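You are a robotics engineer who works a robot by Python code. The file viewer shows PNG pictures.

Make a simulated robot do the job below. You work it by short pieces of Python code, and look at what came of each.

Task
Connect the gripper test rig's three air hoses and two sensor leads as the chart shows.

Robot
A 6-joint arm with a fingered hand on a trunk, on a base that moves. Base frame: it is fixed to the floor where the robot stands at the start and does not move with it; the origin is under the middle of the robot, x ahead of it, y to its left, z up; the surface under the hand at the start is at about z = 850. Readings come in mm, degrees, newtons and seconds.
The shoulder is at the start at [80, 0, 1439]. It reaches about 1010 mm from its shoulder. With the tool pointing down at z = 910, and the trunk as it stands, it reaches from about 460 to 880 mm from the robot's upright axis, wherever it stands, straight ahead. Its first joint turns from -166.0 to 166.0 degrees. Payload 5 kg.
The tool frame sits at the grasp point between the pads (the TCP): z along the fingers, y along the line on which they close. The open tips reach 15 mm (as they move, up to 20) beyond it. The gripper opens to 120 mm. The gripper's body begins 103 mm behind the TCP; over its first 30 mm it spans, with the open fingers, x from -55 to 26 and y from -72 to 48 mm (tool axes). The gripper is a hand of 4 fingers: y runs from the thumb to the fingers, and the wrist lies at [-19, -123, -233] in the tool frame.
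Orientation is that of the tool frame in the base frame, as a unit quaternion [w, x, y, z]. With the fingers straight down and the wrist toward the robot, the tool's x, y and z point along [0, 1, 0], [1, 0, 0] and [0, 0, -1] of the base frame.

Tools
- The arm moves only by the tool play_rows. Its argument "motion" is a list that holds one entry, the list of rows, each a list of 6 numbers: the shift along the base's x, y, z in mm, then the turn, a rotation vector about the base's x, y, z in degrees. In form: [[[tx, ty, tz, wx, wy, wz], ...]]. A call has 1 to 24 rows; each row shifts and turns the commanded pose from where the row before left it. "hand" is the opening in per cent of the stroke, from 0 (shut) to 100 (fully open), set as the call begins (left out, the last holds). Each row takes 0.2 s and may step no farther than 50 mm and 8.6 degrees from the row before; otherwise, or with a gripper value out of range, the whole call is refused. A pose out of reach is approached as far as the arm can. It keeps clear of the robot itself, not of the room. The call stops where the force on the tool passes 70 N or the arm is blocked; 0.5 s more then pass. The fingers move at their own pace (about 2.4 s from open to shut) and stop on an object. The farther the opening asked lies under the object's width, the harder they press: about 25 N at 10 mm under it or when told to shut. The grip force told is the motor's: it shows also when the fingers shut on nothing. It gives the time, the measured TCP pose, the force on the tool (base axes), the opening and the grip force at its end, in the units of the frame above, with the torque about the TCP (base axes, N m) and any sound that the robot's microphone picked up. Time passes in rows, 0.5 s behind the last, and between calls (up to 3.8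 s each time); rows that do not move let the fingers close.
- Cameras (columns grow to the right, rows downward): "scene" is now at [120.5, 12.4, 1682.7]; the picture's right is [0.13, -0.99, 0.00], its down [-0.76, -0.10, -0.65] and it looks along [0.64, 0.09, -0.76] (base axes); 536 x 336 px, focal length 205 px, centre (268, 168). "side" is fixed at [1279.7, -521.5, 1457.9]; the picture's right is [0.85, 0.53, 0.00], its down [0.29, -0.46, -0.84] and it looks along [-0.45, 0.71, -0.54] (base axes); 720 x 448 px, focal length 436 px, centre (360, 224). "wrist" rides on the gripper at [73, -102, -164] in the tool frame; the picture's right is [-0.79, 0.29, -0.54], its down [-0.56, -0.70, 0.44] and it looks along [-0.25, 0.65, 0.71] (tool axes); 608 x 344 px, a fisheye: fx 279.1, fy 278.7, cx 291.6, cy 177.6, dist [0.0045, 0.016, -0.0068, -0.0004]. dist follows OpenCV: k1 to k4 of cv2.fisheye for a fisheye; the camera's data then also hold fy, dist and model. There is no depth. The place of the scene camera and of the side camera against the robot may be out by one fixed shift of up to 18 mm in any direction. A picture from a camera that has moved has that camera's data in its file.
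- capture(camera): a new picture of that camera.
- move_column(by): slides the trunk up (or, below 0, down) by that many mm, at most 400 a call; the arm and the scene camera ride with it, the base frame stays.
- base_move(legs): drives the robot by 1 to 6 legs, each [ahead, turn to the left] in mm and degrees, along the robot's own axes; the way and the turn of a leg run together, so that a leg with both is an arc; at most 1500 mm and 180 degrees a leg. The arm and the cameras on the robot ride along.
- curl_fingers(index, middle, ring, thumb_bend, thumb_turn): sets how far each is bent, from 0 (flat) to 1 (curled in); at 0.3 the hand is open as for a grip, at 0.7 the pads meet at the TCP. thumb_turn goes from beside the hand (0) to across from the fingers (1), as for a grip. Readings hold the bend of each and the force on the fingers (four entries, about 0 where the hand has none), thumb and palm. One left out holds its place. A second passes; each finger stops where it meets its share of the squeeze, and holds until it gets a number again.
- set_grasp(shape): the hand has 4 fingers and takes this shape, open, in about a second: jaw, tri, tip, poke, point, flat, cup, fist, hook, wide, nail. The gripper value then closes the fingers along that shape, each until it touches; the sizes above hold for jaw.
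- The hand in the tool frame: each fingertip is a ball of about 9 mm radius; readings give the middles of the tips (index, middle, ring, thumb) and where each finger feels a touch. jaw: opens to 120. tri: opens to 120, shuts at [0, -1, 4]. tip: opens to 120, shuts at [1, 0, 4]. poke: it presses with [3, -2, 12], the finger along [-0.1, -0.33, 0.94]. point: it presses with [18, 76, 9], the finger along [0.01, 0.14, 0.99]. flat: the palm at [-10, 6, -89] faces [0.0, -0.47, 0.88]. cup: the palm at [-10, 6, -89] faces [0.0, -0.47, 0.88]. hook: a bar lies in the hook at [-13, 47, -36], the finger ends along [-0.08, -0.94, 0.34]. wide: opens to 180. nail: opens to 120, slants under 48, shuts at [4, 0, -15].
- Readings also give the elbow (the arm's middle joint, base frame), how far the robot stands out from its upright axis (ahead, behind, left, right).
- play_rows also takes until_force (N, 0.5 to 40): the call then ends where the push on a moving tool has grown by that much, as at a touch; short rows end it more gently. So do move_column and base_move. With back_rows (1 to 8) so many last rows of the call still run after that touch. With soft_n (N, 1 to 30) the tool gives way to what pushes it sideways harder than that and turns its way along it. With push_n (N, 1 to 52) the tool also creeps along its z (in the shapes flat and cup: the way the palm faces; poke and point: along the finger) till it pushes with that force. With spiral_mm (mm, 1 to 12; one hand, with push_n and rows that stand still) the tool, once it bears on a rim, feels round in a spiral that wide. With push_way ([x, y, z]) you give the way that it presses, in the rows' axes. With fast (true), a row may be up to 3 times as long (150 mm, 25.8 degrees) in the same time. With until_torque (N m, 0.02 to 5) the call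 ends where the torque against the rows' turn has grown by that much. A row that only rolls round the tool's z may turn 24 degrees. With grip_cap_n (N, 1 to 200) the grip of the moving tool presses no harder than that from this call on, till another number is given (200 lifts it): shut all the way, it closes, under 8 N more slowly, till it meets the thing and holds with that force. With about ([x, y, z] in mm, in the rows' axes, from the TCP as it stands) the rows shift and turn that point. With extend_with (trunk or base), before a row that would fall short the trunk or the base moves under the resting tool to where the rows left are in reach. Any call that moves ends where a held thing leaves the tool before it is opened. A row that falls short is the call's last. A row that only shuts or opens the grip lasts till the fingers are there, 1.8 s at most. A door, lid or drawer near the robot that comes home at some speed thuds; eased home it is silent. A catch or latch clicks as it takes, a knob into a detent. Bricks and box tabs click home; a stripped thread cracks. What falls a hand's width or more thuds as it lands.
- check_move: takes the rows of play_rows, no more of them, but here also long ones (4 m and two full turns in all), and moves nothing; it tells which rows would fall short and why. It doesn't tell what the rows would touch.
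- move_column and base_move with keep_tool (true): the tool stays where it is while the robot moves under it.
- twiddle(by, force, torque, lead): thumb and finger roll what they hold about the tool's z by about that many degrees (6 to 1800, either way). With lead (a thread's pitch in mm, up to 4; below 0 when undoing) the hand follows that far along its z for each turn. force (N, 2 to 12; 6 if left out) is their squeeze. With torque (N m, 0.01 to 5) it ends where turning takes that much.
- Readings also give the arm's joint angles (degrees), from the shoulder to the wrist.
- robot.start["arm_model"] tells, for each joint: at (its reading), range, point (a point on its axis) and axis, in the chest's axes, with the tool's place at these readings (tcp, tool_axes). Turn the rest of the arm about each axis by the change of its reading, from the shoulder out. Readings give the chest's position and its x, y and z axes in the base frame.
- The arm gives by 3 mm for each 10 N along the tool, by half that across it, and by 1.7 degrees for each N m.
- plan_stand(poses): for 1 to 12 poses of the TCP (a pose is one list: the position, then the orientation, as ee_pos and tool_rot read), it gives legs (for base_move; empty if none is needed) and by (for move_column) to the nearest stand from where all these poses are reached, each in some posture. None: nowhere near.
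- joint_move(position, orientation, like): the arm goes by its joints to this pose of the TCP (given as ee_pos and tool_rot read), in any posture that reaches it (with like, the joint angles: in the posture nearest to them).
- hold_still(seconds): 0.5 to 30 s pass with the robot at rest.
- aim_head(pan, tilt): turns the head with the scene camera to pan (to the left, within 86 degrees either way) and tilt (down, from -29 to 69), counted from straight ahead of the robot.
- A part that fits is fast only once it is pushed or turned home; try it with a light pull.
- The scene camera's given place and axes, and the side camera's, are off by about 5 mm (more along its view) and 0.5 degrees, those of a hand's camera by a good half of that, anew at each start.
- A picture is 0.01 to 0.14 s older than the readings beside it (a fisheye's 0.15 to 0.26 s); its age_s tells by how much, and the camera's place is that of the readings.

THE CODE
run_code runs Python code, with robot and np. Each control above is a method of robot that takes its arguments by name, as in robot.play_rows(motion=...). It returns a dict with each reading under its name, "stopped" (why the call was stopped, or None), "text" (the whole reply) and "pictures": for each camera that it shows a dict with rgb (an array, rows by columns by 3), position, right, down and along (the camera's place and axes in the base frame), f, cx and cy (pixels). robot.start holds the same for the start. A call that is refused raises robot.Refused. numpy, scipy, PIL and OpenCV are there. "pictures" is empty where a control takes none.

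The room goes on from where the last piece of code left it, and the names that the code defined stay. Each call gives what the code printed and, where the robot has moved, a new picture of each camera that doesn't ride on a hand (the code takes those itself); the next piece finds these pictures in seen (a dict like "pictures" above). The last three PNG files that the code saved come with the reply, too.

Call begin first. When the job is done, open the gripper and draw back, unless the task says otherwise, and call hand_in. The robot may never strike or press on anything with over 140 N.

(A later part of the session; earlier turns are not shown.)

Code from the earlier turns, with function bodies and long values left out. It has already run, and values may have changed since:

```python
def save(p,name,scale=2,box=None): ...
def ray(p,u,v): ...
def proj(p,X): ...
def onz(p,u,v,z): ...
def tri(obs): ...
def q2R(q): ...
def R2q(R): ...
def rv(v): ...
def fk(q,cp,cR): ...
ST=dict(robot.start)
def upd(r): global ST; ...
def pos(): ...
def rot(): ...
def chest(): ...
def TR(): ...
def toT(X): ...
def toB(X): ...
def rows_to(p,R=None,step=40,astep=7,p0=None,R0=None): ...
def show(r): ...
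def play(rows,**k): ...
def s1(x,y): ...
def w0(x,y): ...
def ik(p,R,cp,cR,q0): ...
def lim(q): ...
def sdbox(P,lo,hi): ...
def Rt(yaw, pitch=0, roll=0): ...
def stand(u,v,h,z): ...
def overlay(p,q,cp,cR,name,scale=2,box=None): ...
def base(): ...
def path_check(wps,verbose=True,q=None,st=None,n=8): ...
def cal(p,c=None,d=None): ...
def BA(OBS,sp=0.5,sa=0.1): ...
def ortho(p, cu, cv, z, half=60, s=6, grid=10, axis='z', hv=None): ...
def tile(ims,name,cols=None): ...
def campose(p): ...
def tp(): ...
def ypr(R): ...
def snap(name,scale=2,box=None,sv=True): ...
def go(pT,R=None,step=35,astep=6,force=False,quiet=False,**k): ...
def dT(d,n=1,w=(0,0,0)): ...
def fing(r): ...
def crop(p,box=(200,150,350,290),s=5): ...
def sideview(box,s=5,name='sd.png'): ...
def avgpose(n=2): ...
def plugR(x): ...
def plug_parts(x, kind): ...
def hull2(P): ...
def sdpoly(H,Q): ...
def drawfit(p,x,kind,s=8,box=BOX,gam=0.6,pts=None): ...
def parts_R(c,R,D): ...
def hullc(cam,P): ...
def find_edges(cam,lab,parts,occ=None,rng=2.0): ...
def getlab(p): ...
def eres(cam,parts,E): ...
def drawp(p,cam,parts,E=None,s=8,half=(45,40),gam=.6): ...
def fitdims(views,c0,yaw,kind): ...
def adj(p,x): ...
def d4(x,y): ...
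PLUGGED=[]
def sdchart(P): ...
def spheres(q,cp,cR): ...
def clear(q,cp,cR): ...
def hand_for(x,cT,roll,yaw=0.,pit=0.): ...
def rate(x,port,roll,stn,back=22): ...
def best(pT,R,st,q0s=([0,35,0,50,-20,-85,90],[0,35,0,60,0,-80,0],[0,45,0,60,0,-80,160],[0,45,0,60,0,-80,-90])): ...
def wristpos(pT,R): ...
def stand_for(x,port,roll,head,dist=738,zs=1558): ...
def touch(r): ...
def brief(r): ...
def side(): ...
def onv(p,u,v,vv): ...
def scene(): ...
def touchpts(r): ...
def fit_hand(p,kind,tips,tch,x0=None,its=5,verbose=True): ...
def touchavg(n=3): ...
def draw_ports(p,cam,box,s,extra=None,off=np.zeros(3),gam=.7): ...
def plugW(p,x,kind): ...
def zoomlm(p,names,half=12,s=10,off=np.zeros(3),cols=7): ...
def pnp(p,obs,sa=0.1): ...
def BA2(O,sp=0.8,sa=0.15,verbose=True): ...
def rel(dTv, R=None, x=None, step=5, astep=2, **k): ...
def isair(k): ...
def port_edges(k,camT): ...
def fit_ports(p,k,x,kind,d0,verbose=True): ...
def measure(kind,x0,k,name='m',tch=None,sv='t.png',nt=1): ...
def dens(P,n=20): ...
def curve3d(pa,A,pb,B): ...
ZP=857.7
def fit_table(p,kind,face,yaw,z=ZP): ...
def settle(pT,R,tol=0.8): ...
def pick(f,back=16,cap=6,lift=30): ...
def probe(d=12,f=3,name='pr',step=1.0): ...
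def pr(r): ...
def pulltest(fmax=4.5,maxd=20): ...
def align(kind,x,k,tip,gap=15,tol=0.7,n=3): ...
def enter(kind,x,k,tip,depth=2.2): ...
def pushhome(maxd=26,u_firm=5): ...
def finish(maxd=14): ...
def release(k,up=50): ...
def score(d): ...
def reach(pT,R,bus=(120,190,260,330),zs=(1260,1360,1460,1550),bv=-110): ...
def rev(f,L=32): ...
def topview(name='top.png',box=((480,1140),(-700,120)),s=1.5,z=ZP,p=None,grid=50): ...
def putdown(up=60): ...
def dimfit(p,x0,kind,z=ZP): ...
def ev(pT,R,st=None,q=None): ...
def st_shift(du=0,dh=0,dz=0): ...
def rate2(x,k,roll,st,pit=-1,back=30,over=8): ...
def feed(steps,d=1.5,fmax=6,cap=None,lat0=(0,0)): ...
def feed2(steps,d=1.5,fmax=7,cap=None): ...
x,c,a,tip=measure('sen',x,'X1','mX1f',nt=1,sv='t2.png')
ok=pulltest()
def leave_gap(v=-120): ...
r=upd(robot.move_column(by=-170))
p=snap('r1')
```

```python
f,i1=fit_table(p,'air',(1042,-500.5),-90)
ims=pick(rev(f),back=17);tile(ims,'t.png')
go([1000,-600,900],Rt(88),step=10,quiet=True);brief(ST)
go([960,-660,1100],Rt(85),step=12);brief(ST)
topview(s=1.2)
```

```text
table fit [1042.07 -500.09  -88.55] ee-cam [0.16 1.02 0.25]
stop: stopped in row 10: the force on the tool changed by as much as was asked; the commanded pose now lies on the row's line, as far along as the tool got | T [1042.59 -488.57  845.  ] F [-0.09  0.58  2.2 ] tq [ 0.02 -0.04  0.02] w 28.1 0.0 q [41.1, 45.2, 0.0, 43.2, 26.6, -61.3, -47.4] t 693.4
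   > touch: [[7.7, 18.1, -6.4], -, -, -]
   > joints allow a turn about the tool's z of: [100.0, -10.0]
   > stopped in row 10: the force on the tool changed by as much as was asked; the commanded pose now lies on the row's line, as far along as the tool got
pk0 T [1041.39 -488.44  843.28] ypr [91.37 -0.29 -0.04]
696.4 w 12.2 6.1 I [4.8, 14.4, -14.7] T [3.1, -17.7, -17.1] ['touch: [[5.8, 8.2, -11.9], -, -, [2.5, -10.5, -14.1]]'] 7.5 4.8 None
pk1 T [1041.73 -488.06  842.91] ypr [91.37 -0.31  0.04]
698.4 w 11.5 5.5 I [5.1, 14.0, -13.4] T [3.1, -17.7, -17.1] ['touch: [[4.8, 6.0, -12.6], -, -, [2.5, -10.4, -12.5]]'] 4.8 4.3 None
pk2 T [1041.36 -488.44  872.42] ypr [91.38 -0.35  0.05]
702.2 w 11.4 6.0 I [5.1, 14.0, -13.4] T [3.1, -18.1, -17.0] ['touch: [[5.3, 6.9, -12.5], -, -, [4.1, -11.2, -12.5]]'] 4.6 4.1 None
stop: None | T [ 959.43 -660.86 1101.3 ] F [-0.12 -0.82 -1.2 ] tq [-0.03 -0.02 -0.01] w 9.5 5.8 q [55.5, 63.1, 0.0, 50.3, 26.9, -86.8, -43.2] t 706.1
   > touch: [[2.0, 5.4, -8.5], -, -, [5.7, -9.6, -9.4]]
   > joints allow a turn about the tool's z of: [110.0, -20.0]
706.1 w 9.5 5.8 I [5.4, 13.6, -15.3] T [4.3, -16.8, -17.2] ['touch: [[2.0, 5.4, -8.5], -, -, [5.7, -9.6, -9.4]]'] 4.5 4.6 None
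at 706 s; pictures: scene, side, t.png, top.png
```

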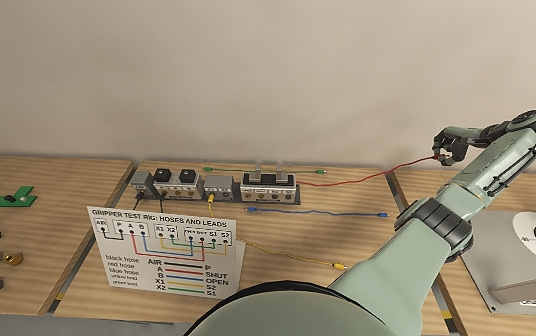

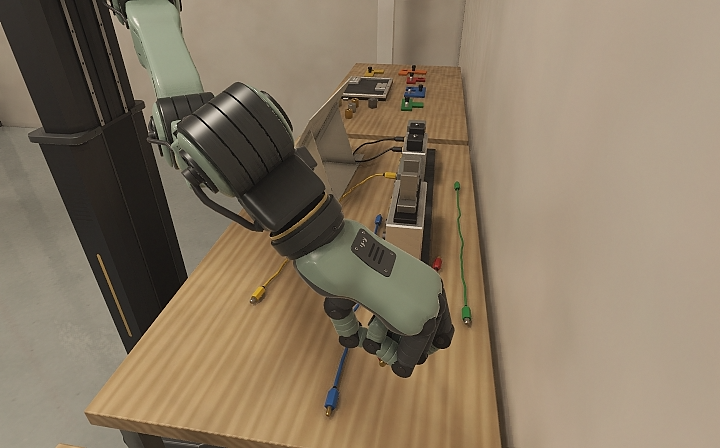

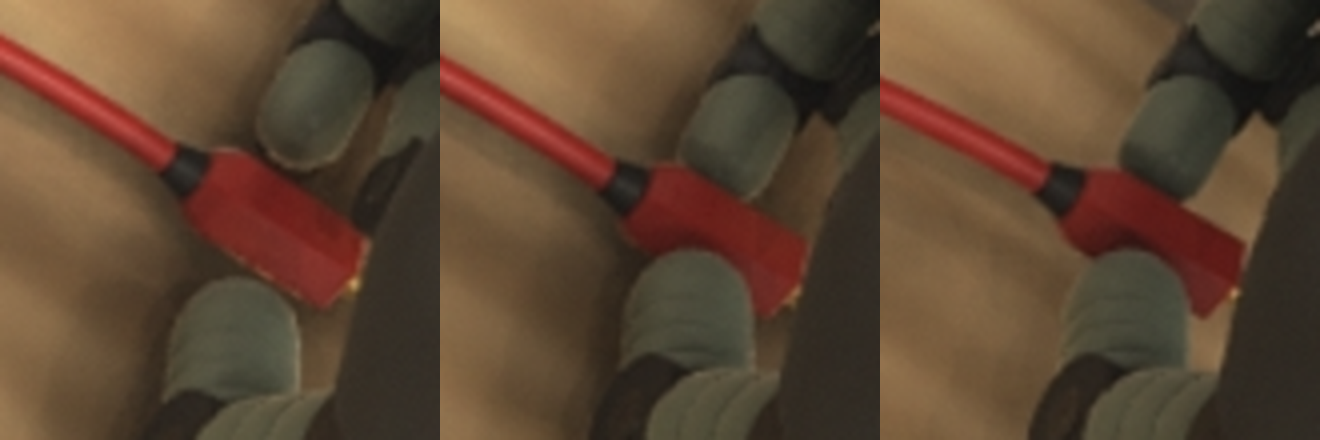

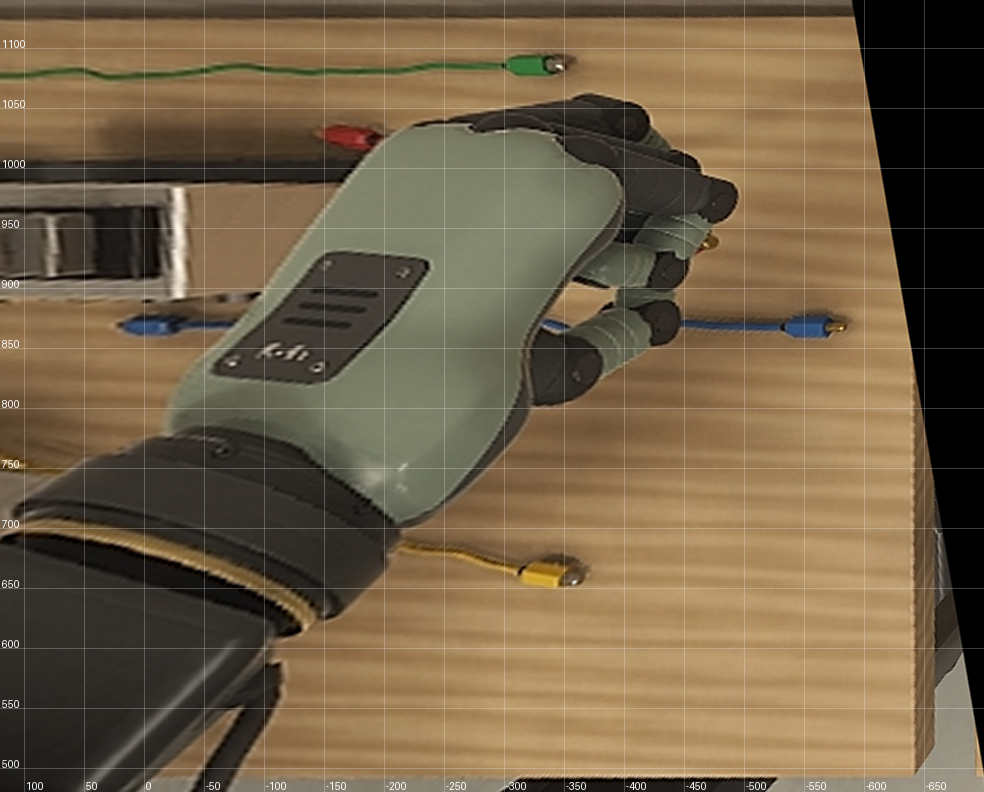

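```python
p=snap('r2',sv=False);i0=crop(p,(230,170,340,280),4);brief(ST)
go([900,-640,1170],Rt(80),step=10,quiet=True);brief(ST)
go([760,-630,1150],Rt(55),step=10,astep=3,quiet=True);brief(ST)
p=snap('r3');tile([i0,crop(p,(230,170,340,280),4)],'t.png');topview(s=1.2)
```

```text
r2 T [ 958.37 -660.59 1101.36] ypr [84.95 -0.11 -0.24]
706.6 w 9.5 5.8 I [5.4, 13.6, -15.3] T [4.3, -16.8, -17.2] ['touch: [[2.2, 5.9, -7.5], -, -, [5.8, -10.7, -10.1]]'] 4.4 4.7 None
709.1 w 9.5 6.4 I [4.1, 12.0, -14.0] T [4.3, -16.8, -17.2] ['touch: [[3.1, 6.0, -8.7], -, -, [5.8, -10.6, -10.0]]'] 4.5 4.7 None
712.5 w 9.5 6.8 I [4.1, 12.0, -14.0] T [4.3, -16.8, -17.2] ['touch: [[2.9, 5.1, -7.8], -, -, [5.4, -10.1, -10.2]]'] 4.4 5.0 None
r3 T [ 758.68 -628.3  1148.1 ] ypr [55.17 -0.46  0.27]
at 713 s; pictures: scene, side, r3.png, t.png, top.png
```

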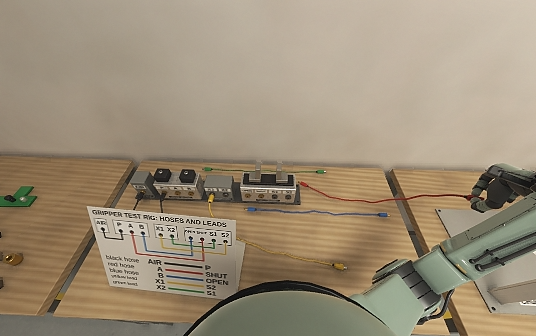

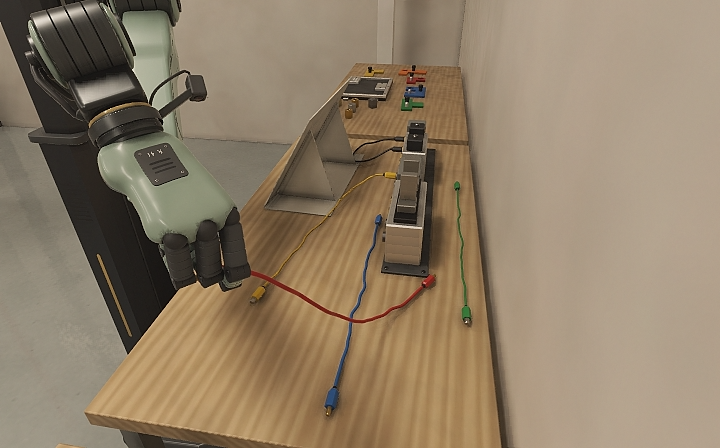

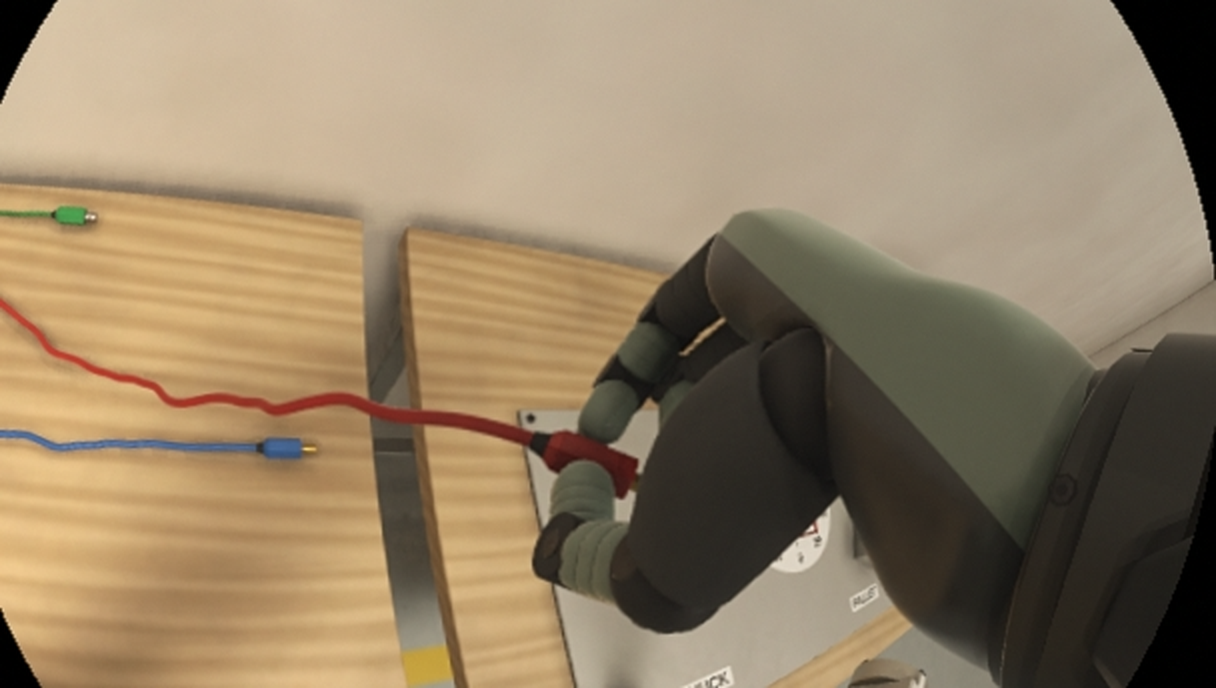

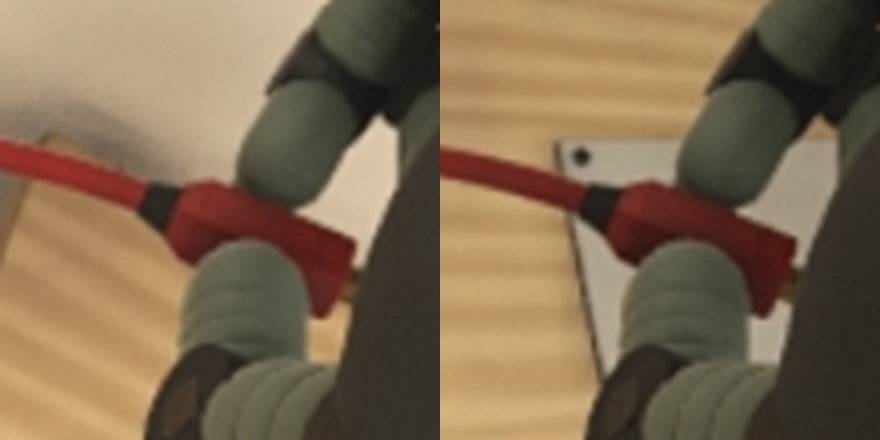

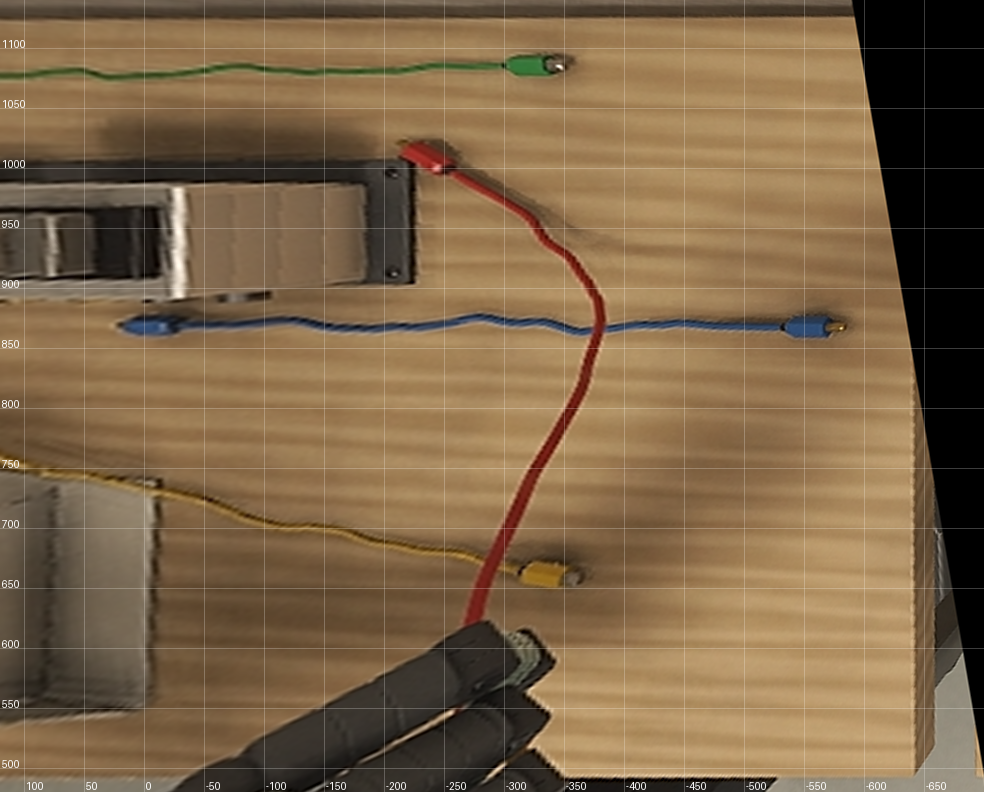

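```python
go([700,-670,1190],Rt(50),step=10,astep=3,quiet=True);brief(ST)
go([650,-650,1170],Rt(45),step=10,astep=3,quiet=True);brief(ST)
i0=topview(None,s=1.0)
go([590,-605,1020],Rt(25),step=10,astep=3,quiet=True);brief(ST)
go([570,-580,880],Rt(8),step=8,astep=3,quiet=True);brief(ST)
tile([i0,topview(None,s=1.0)],'top.png')
```

```text
wp [ 700. -670. 1190.] q [72, 49, 0, 101, 20, -116, -16] lim -0.6 err 0.0 {'chart': (292, 'upper'), 'wall': (316, 'index'), 'table': (211, 'upper'), 'rig': (380, 'upper'), 'next': (14, 'curled'), 'plugs': (575, 'upper')}
Traceback (most recent call last):
  File "code115", line 1, in <module>
    go([700,-670,1190],Rt(50),step=10,astep=3,quiet=True);brief(ST)
    ~~^^^^^^^^^^^^^^^^^^^^^^^^^^^^^^^^^^^^^^^^^^^^^^^^^^^
  File "code15", line 22, in go
    path_check([(np.array(pT,float),R)]);raise Exception('path not clear')
                                         ^^^^^^^^^^^^^^^^^^^^^^^^^^^^^^^^^
Exception: path not clear
at 713 s; pictures: none, as the robot has not moved
```

```python
r=upd(robot.move_column(by=80,keep_tool=True));show(r)
go([700,-670,1180],Rt(50),step=10,astep=3,quiet=True);brief(ST)
go([650,-650,1165],Rt(45),step=10,astep=3,quiet=True);brief(ST)
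i0=topview(None,s=1.0)
go([590,-605,1020],Rt(25),step=10,astep=3,quiet=True);brief(ST)
go([570,-580,880],Rt(8),step=8,astep=3,quiet=True);brief(ST)
tile([i0,topview(None,s=1.0)],'top.png')
```

```text
stop: None | T [ 760.6  -629.49 1147.7 ] F [-0.2  0.3 -1.1] tq [-0.02 -0.02 -0.01] w 9.5 5.7 q [65.5, 36.3, 0.0, 101.1, 17.3, -103.3, -19.3] t 714.8
   > touch: [[3.3, 5.4, -8.0], -, -, [6.3, -9.4, -9.3]]
716.8 w 9.5 6.0 I [4.1, 12.0, -14.0] T [4.3, -16.8, -17.2] ['touch: [[3.2, 6.2, -7.7], -, -, [5.4, -10.0, -9.2]]'] 4.5 4.9 None
718.8 w 8.3 6.2 I [4.1, 12.0, -14.0] T [3.2, -17.3, -15.7] ['touch: [[1.7, 4.3, -7.9], -, -, [5.3, -11.0, -9.1]]'] 5.3 5.5 None
722.5 w 8.3 6.0 I [5.5, 12.4, -14.5] T [3.2, -17.3, -15.7] ['touch: [[5.1, 6.4, -7.4], -, -, [6.6, -10.4, -7.6]]'] 5.4 5.5 None
726.7 w 8.2 6.4 I [5.5, 12.4, -14.5] T [3.2, -17.3, -15.7] ['touch: [[3.4, 5.7, -8.2], -, -, [6.0, -10.0, -9.2]]'] 5.6 5.0 None
at 727 s; pictures: scene, side, top.png
```

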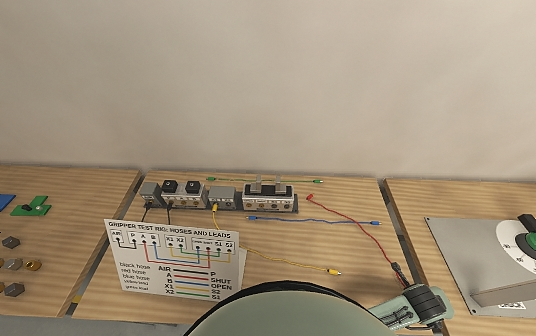

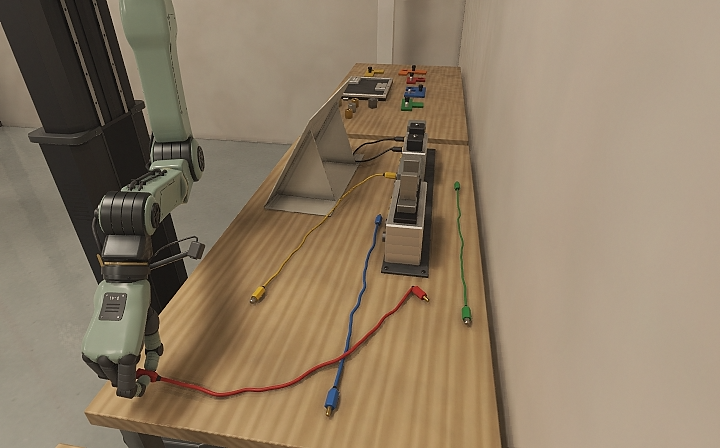

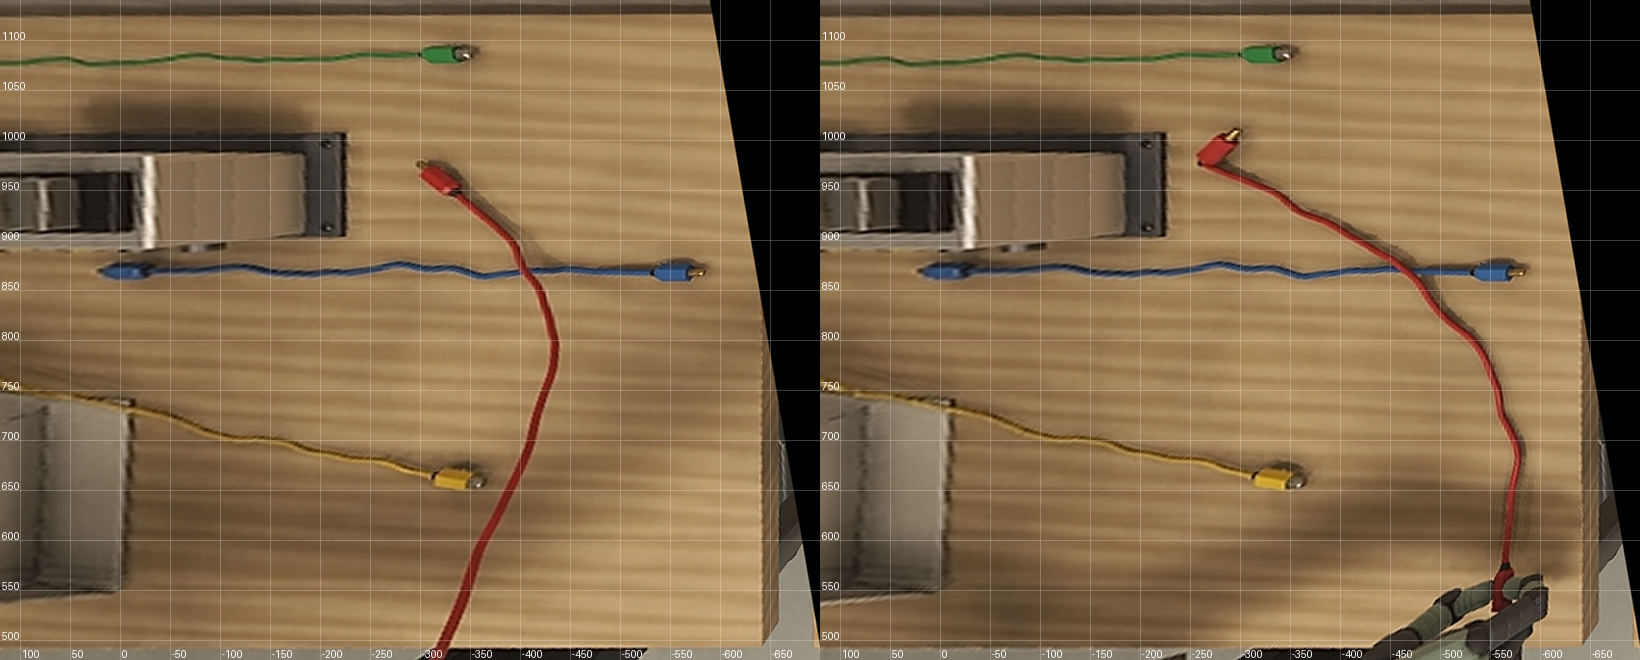

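```python
def putdown(up=60,z0=848):
    p0,R0=tp();z=toT(p0)[2]
    r=play(dT([0,0,z0-z],max(2,int((z-z0)/4)))+[[0]*6]);pr(r)
    r=play([[0]*6]*6,hand=24);
    r=play(dT([0,0,10],3)+dT([0,0,up-10],5));show(r)
go([548,-588,866],Rt(14),step=5,astep=2,quiet=True);brief(ST)
putdown(90,850)
go([900,-390,960],Rt(80),step=25)
p=snap('r4');topview(s=1.6,box=((480,1140),(-700,-100)))
```

```text
728.4 w 8.2 6.2 I [5.5, 12.4, -14.5] T [4.3, -16.9, -14.9] ['touch: [[3.0, 6.8, -8.1], -, -, [5.4, -10.5, -10.2]]'] 5.7 4.9 None
u 550.0 F [-0.35 -0.07 -0.3 ] w 9.1 5.8 ff [5.3, 0.1, 0.1, 0.1, 5.3, 0.0] ['touch: [[3.1, 6.2, -10.2], -, -, [1.8, -9.2, -9.6]]']
stop: None | T [ 547.61 -589.97  942.2 ] F [ 1.11 -0.46  0.5 ] tq [ 0.01 -0.01 -0.04] w 28.2 0.1 q [78.8, 3.3, 0.0, 113.0, 0.3, -79.3, -0.2] t 733.8
   > joints allow a turn about the tool's z of: [90.0, -100.0]
stop: None | T [ 897.7 -391.   961.4] F [-0.24  0.21 -0.6 ] tq [-0.   -0.03  0.03] w 28.2 0.1 q [40.4, 14.8, 0.0, 101.3, 16.5, -83.0, -25.5] t 737.7
   > joints allow a turn about the tool's z of: [110.0, -90.0]
r4 T [ 897.73 -391.92  961.19] ypr [80.1   0.2   0.08]
at 738 s; pictures: scene, side, r4.png, top.png
```

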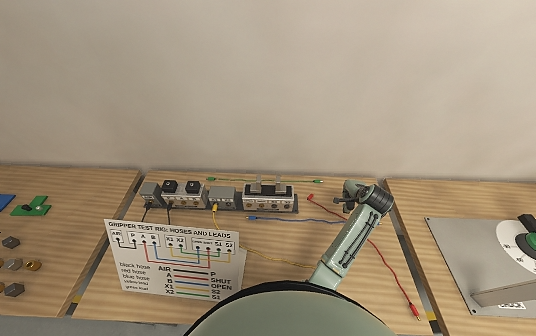

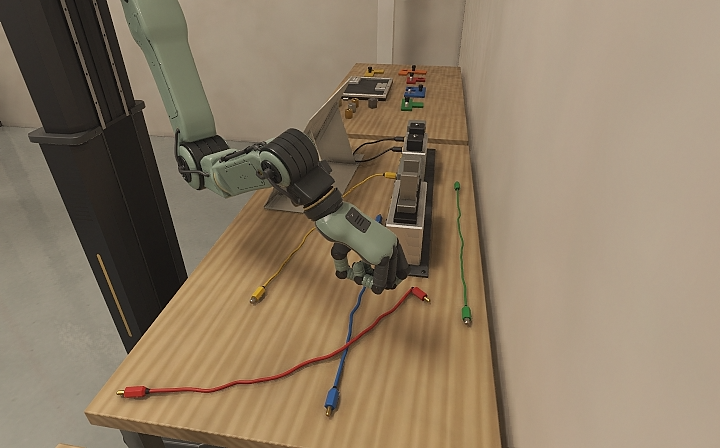

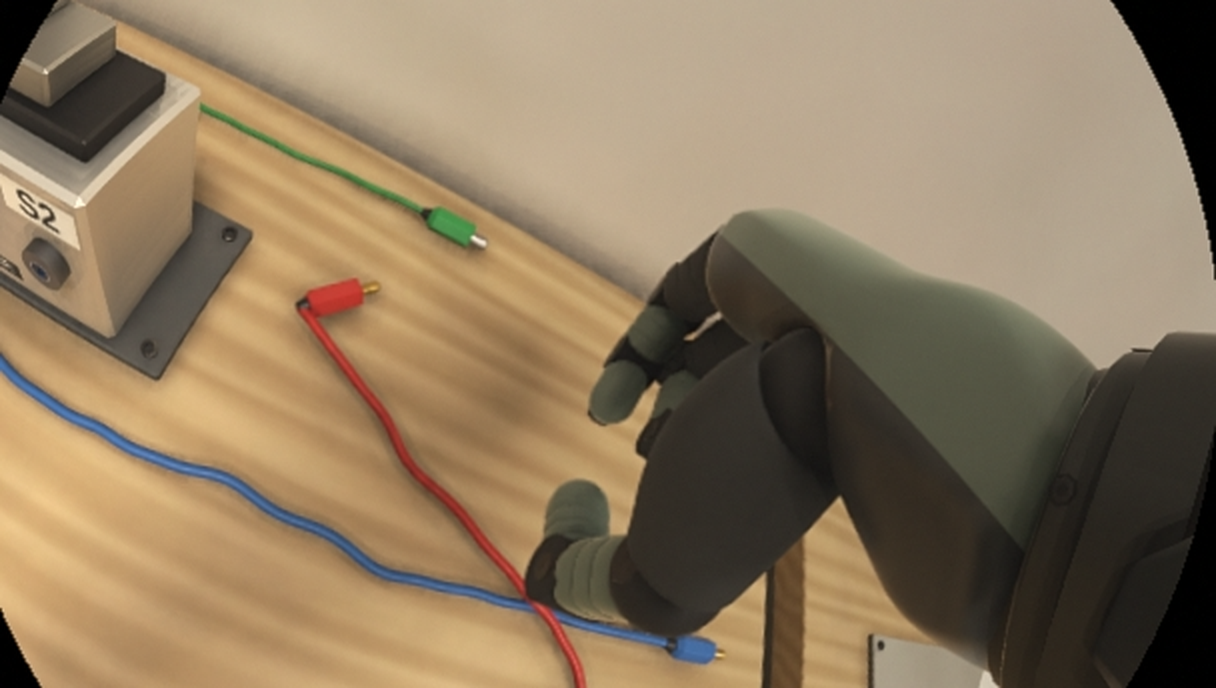

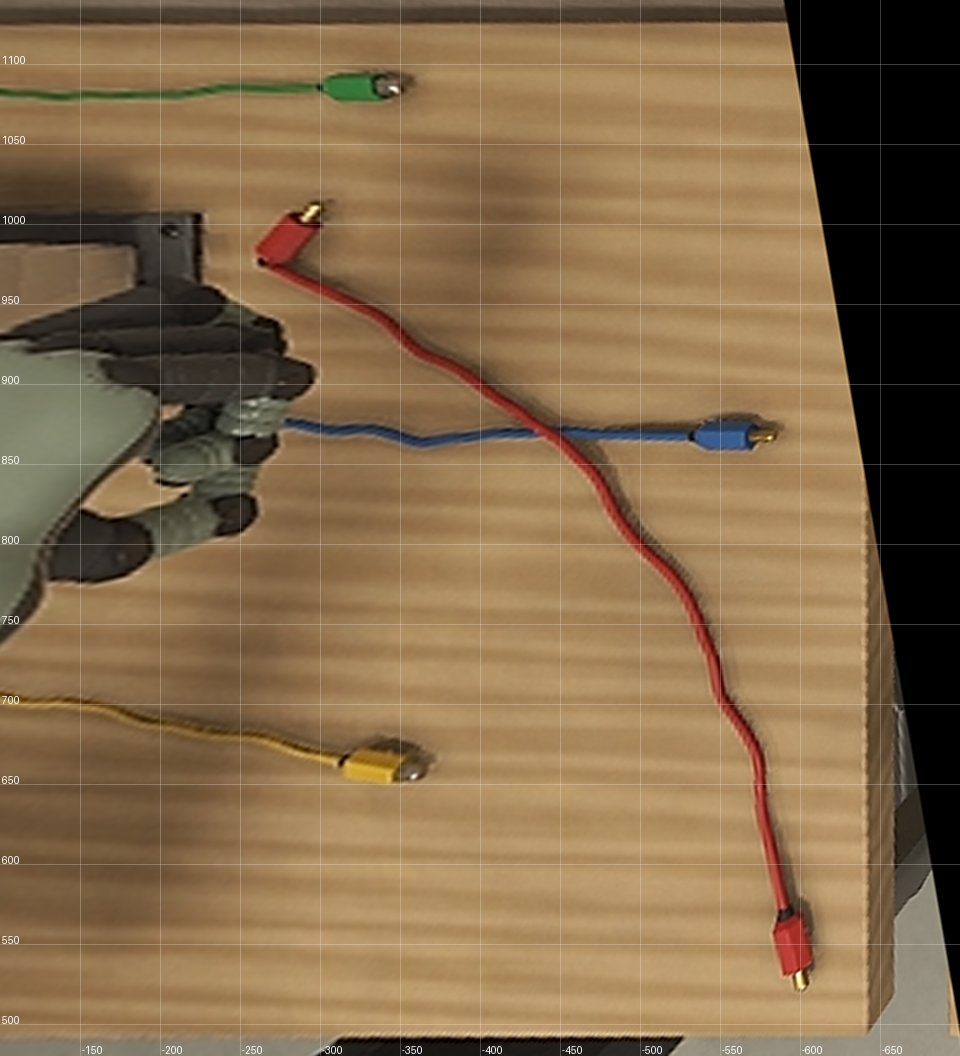

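```python
ortho(p,960,-330,853.5,half=110,s=4,grid=20).save('o.png')
```

```text
at 738 s; pictures: o.png
```

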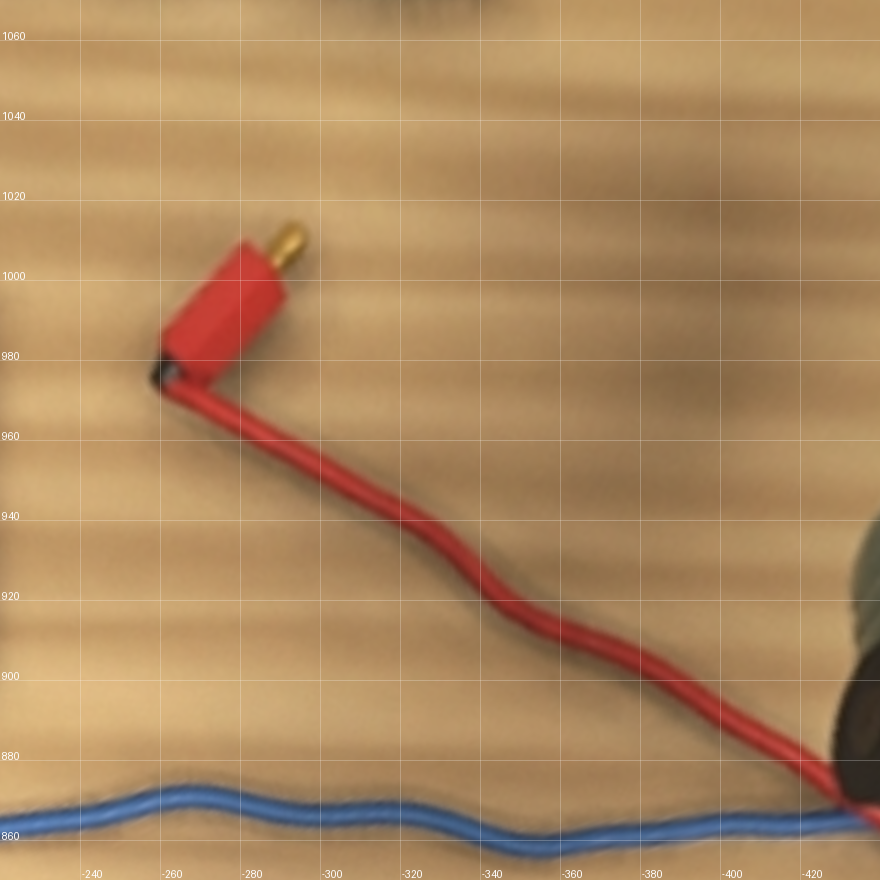

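```python
ims=pick(np.array([931,-332,58.]),back=0,cap=6,lift=8)
tile(ims,'t.png')
p=snap('r5')
```

```text
stop: stopped in row 10: the force on the tool changed by as much as was asked; the commanded pose now lies on the row's line, as far along as the tool got | T [ 931.42 -336.78  844.3 ] F [-0.06  0.89  2.  ] tq [-0.02 -0.03 -0.01] w 28.2 0.1 q [26.9, 9.2, 0.0, 88.9, -5.3, -61.2, 8.5] t 745.1
   > touch: [[8.0, 17.3, -4.7], -, -, -]
   > joints allow a turn about the tool's z of: [120.0, -120.0]
   > stopped in row 10: the force on the tool changed by as much as was asked; the commanded pose now lies on the row's line, as far along as the tool got
pk0 T [ 929.62 -336.46  844.59] ypr [57.96  0.1  -0.34]
749.0 w 0.0 5.9 I [6.2, 6.9, -14.3] T [2.3, -11.9, -15.8] ['touch: [[9.6, 2.7, -5.2], -, -, -]'] 2.2 0.0 None
pk1 T [ 929.74 -336.73  844.79] ypr [57.92  0.08 -0.29]
750.4 w 0.0 5.6 I [6.2, 6.9, -14.3] T [2.3, -11.9, -15.8] [] 0.1 0.0 None
pk2 T [ 929.28 -336.83  850.83] ypr [57.78  0.15 -0.21]
r5 T [ 929.38 -336.87  850.84] ypr [57.78  0.15 -0.21]
at 751 s; pictures: scene, side, t.png, r5.png
```

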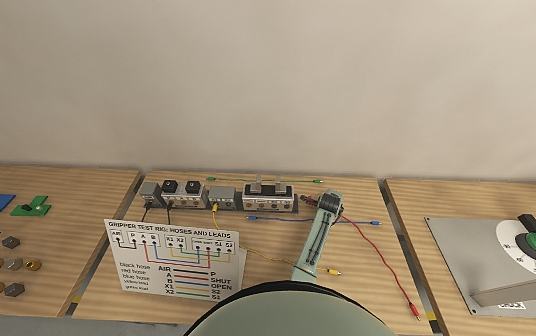

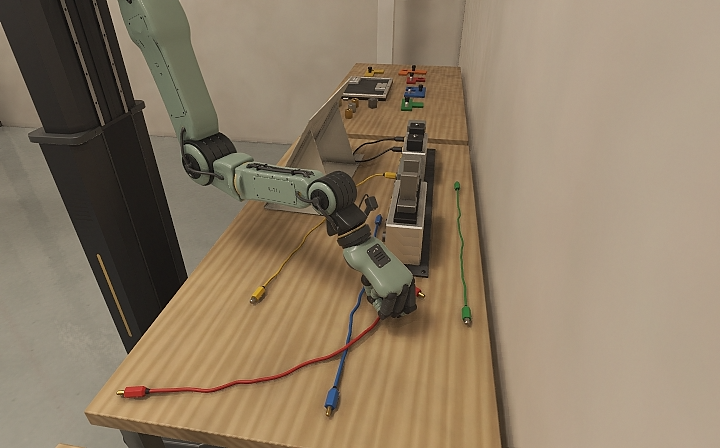

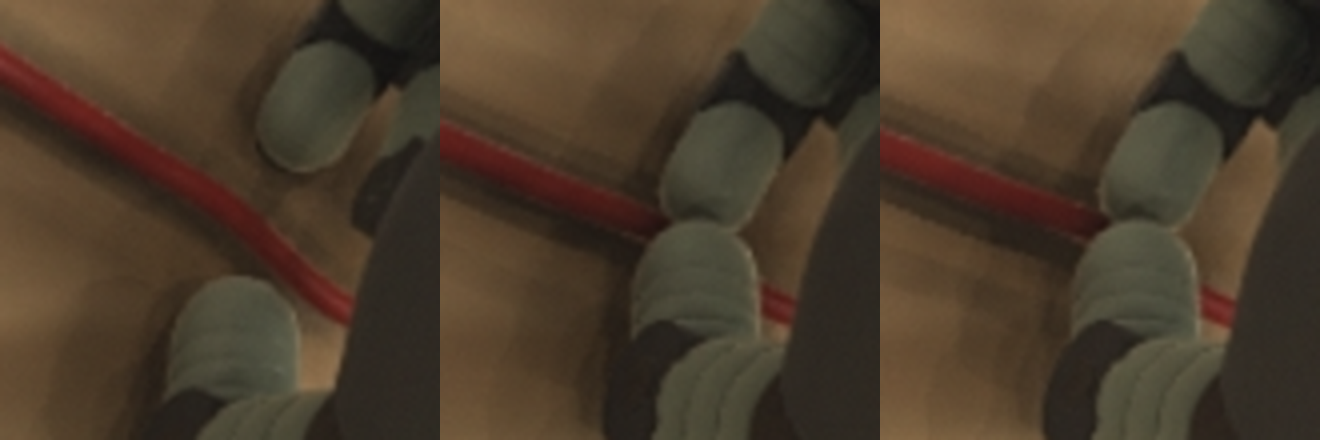

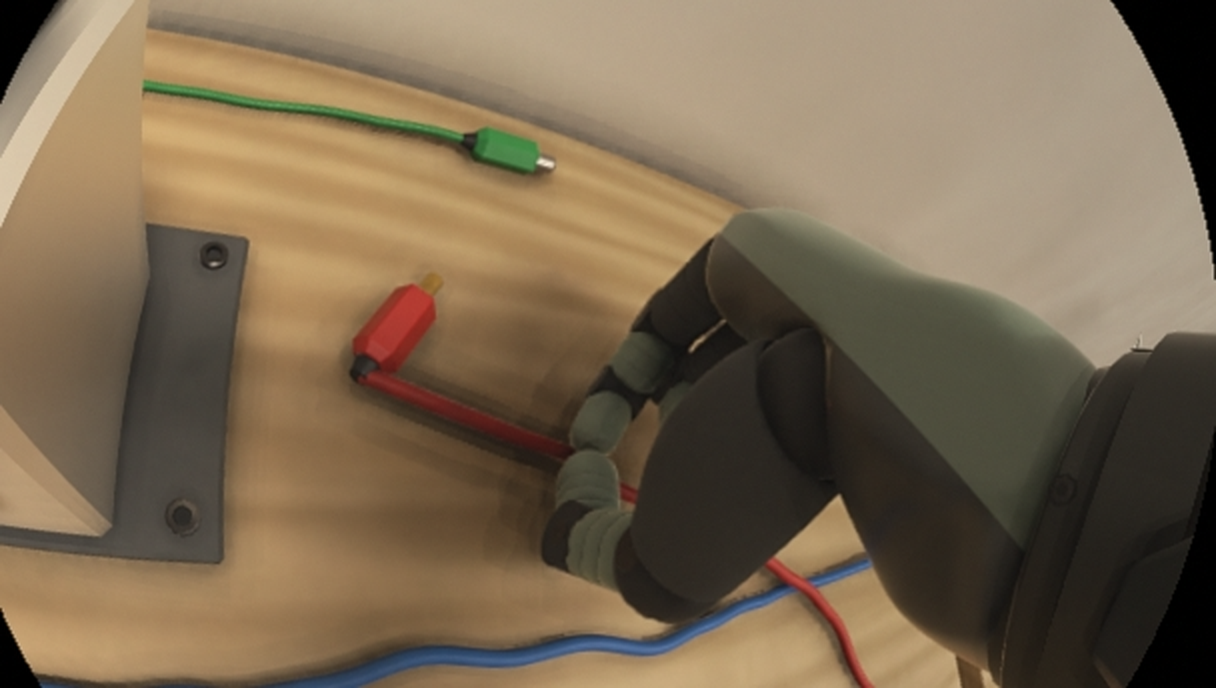

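```python
go([935,-400,851],Rt(68),step=5,astep=2);p=snap('r6');topview(s=1.4,box=((480,1140),(-700,-100)))
```

```text
stop: None | T [ 936.27 -400.59  850.1 ] F [-0.53  0.55  0.3 ] tq [0.01 0.02 0.  ] w 0.0 6.0 q [36.2, 15.3, 0.0, 81.9, 8.3, -61.2, -13.7] t 754.3
   > joints allow a turn about the tool's z of: [120.0, -80.0]
r6 T [ 934.99 -400.93  851.22] ypr [68.16  0.    0.09]
at 755 s; pictures: scene, side, r6.png, top.png
```

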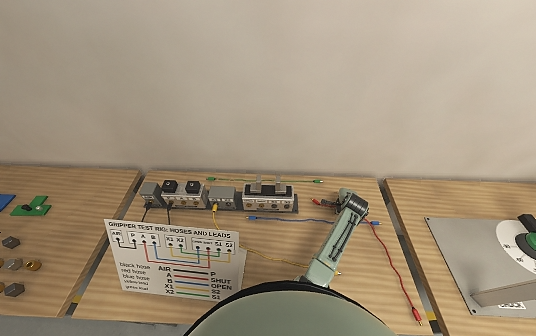

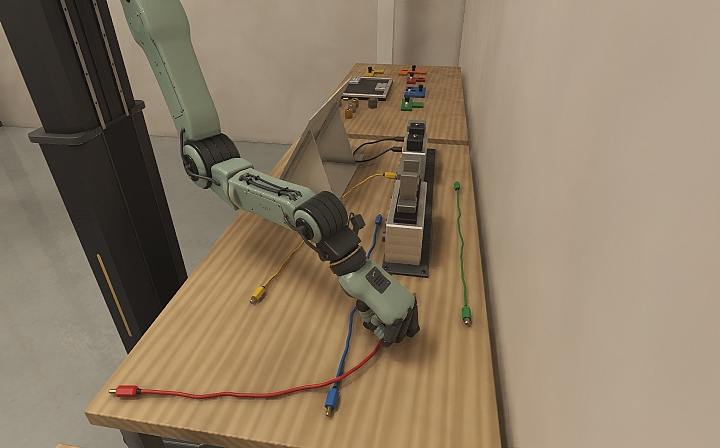

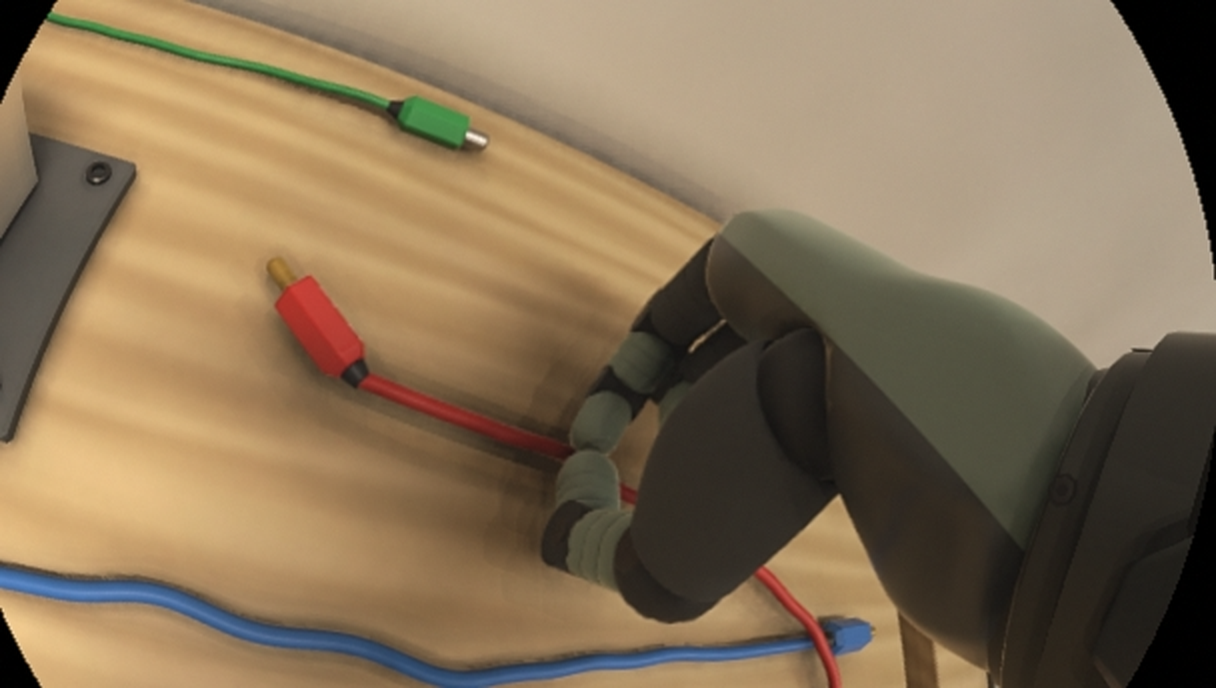

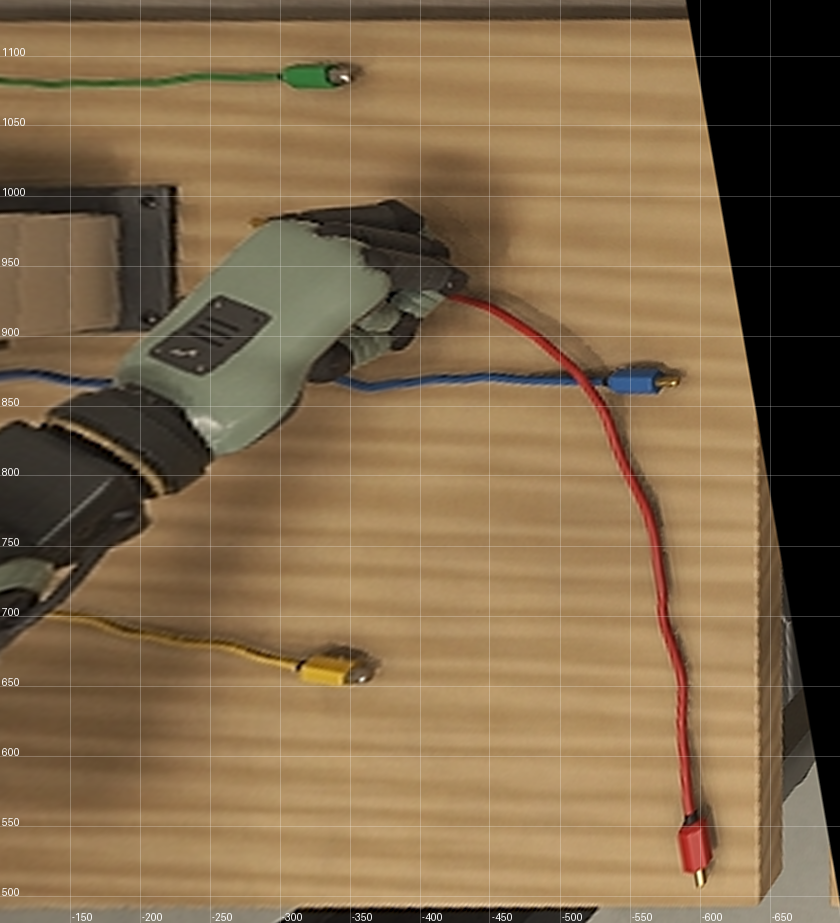

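```python
putdown(75,846.5)
go([955,-330,925],Rt(55),step=15)
p=snap('r7');ortho(p,970,-305,ZP,half=50,s=7).save('o.png')
```

```text
u 937.2 F [-0.51  0.86 -0.3 ] w 0.0 6.2 ff [0.1, 0.0, 0.0, 0.0, 0.1, 0.0] []
stop: None | T [ 937.27 -400.79  921.  ] F [-0.22  0.52  0.  ] tq [0.01 0.03 0.  ] w 28.2 0.1 q [36.0, 16.6, 0.0, 91.9, 7.4, -72.3, -11.9] t 759.7
   > joints allow a turn about the tool's z of: [140.0, -100.0]
stop: None | T [ 953.75 -327.3   927.8 ] F [ 0.53 -0.55  0.1 ] tq [-0.02  0.01 -0.02] w 28.2 0.2 q [24.0, 13.5, 0.0, 97.2, -8.0, -74.4, 12.6] t 761.1
   > joints allow a turn about the tool's z of: [130.0, -140.0]
r7 T [ 953.57 -327.05  926.65] ypr [55.38 -0.15 -0.1 ]
at 762 s; pictures: scene, side, r7.png, o.png
```

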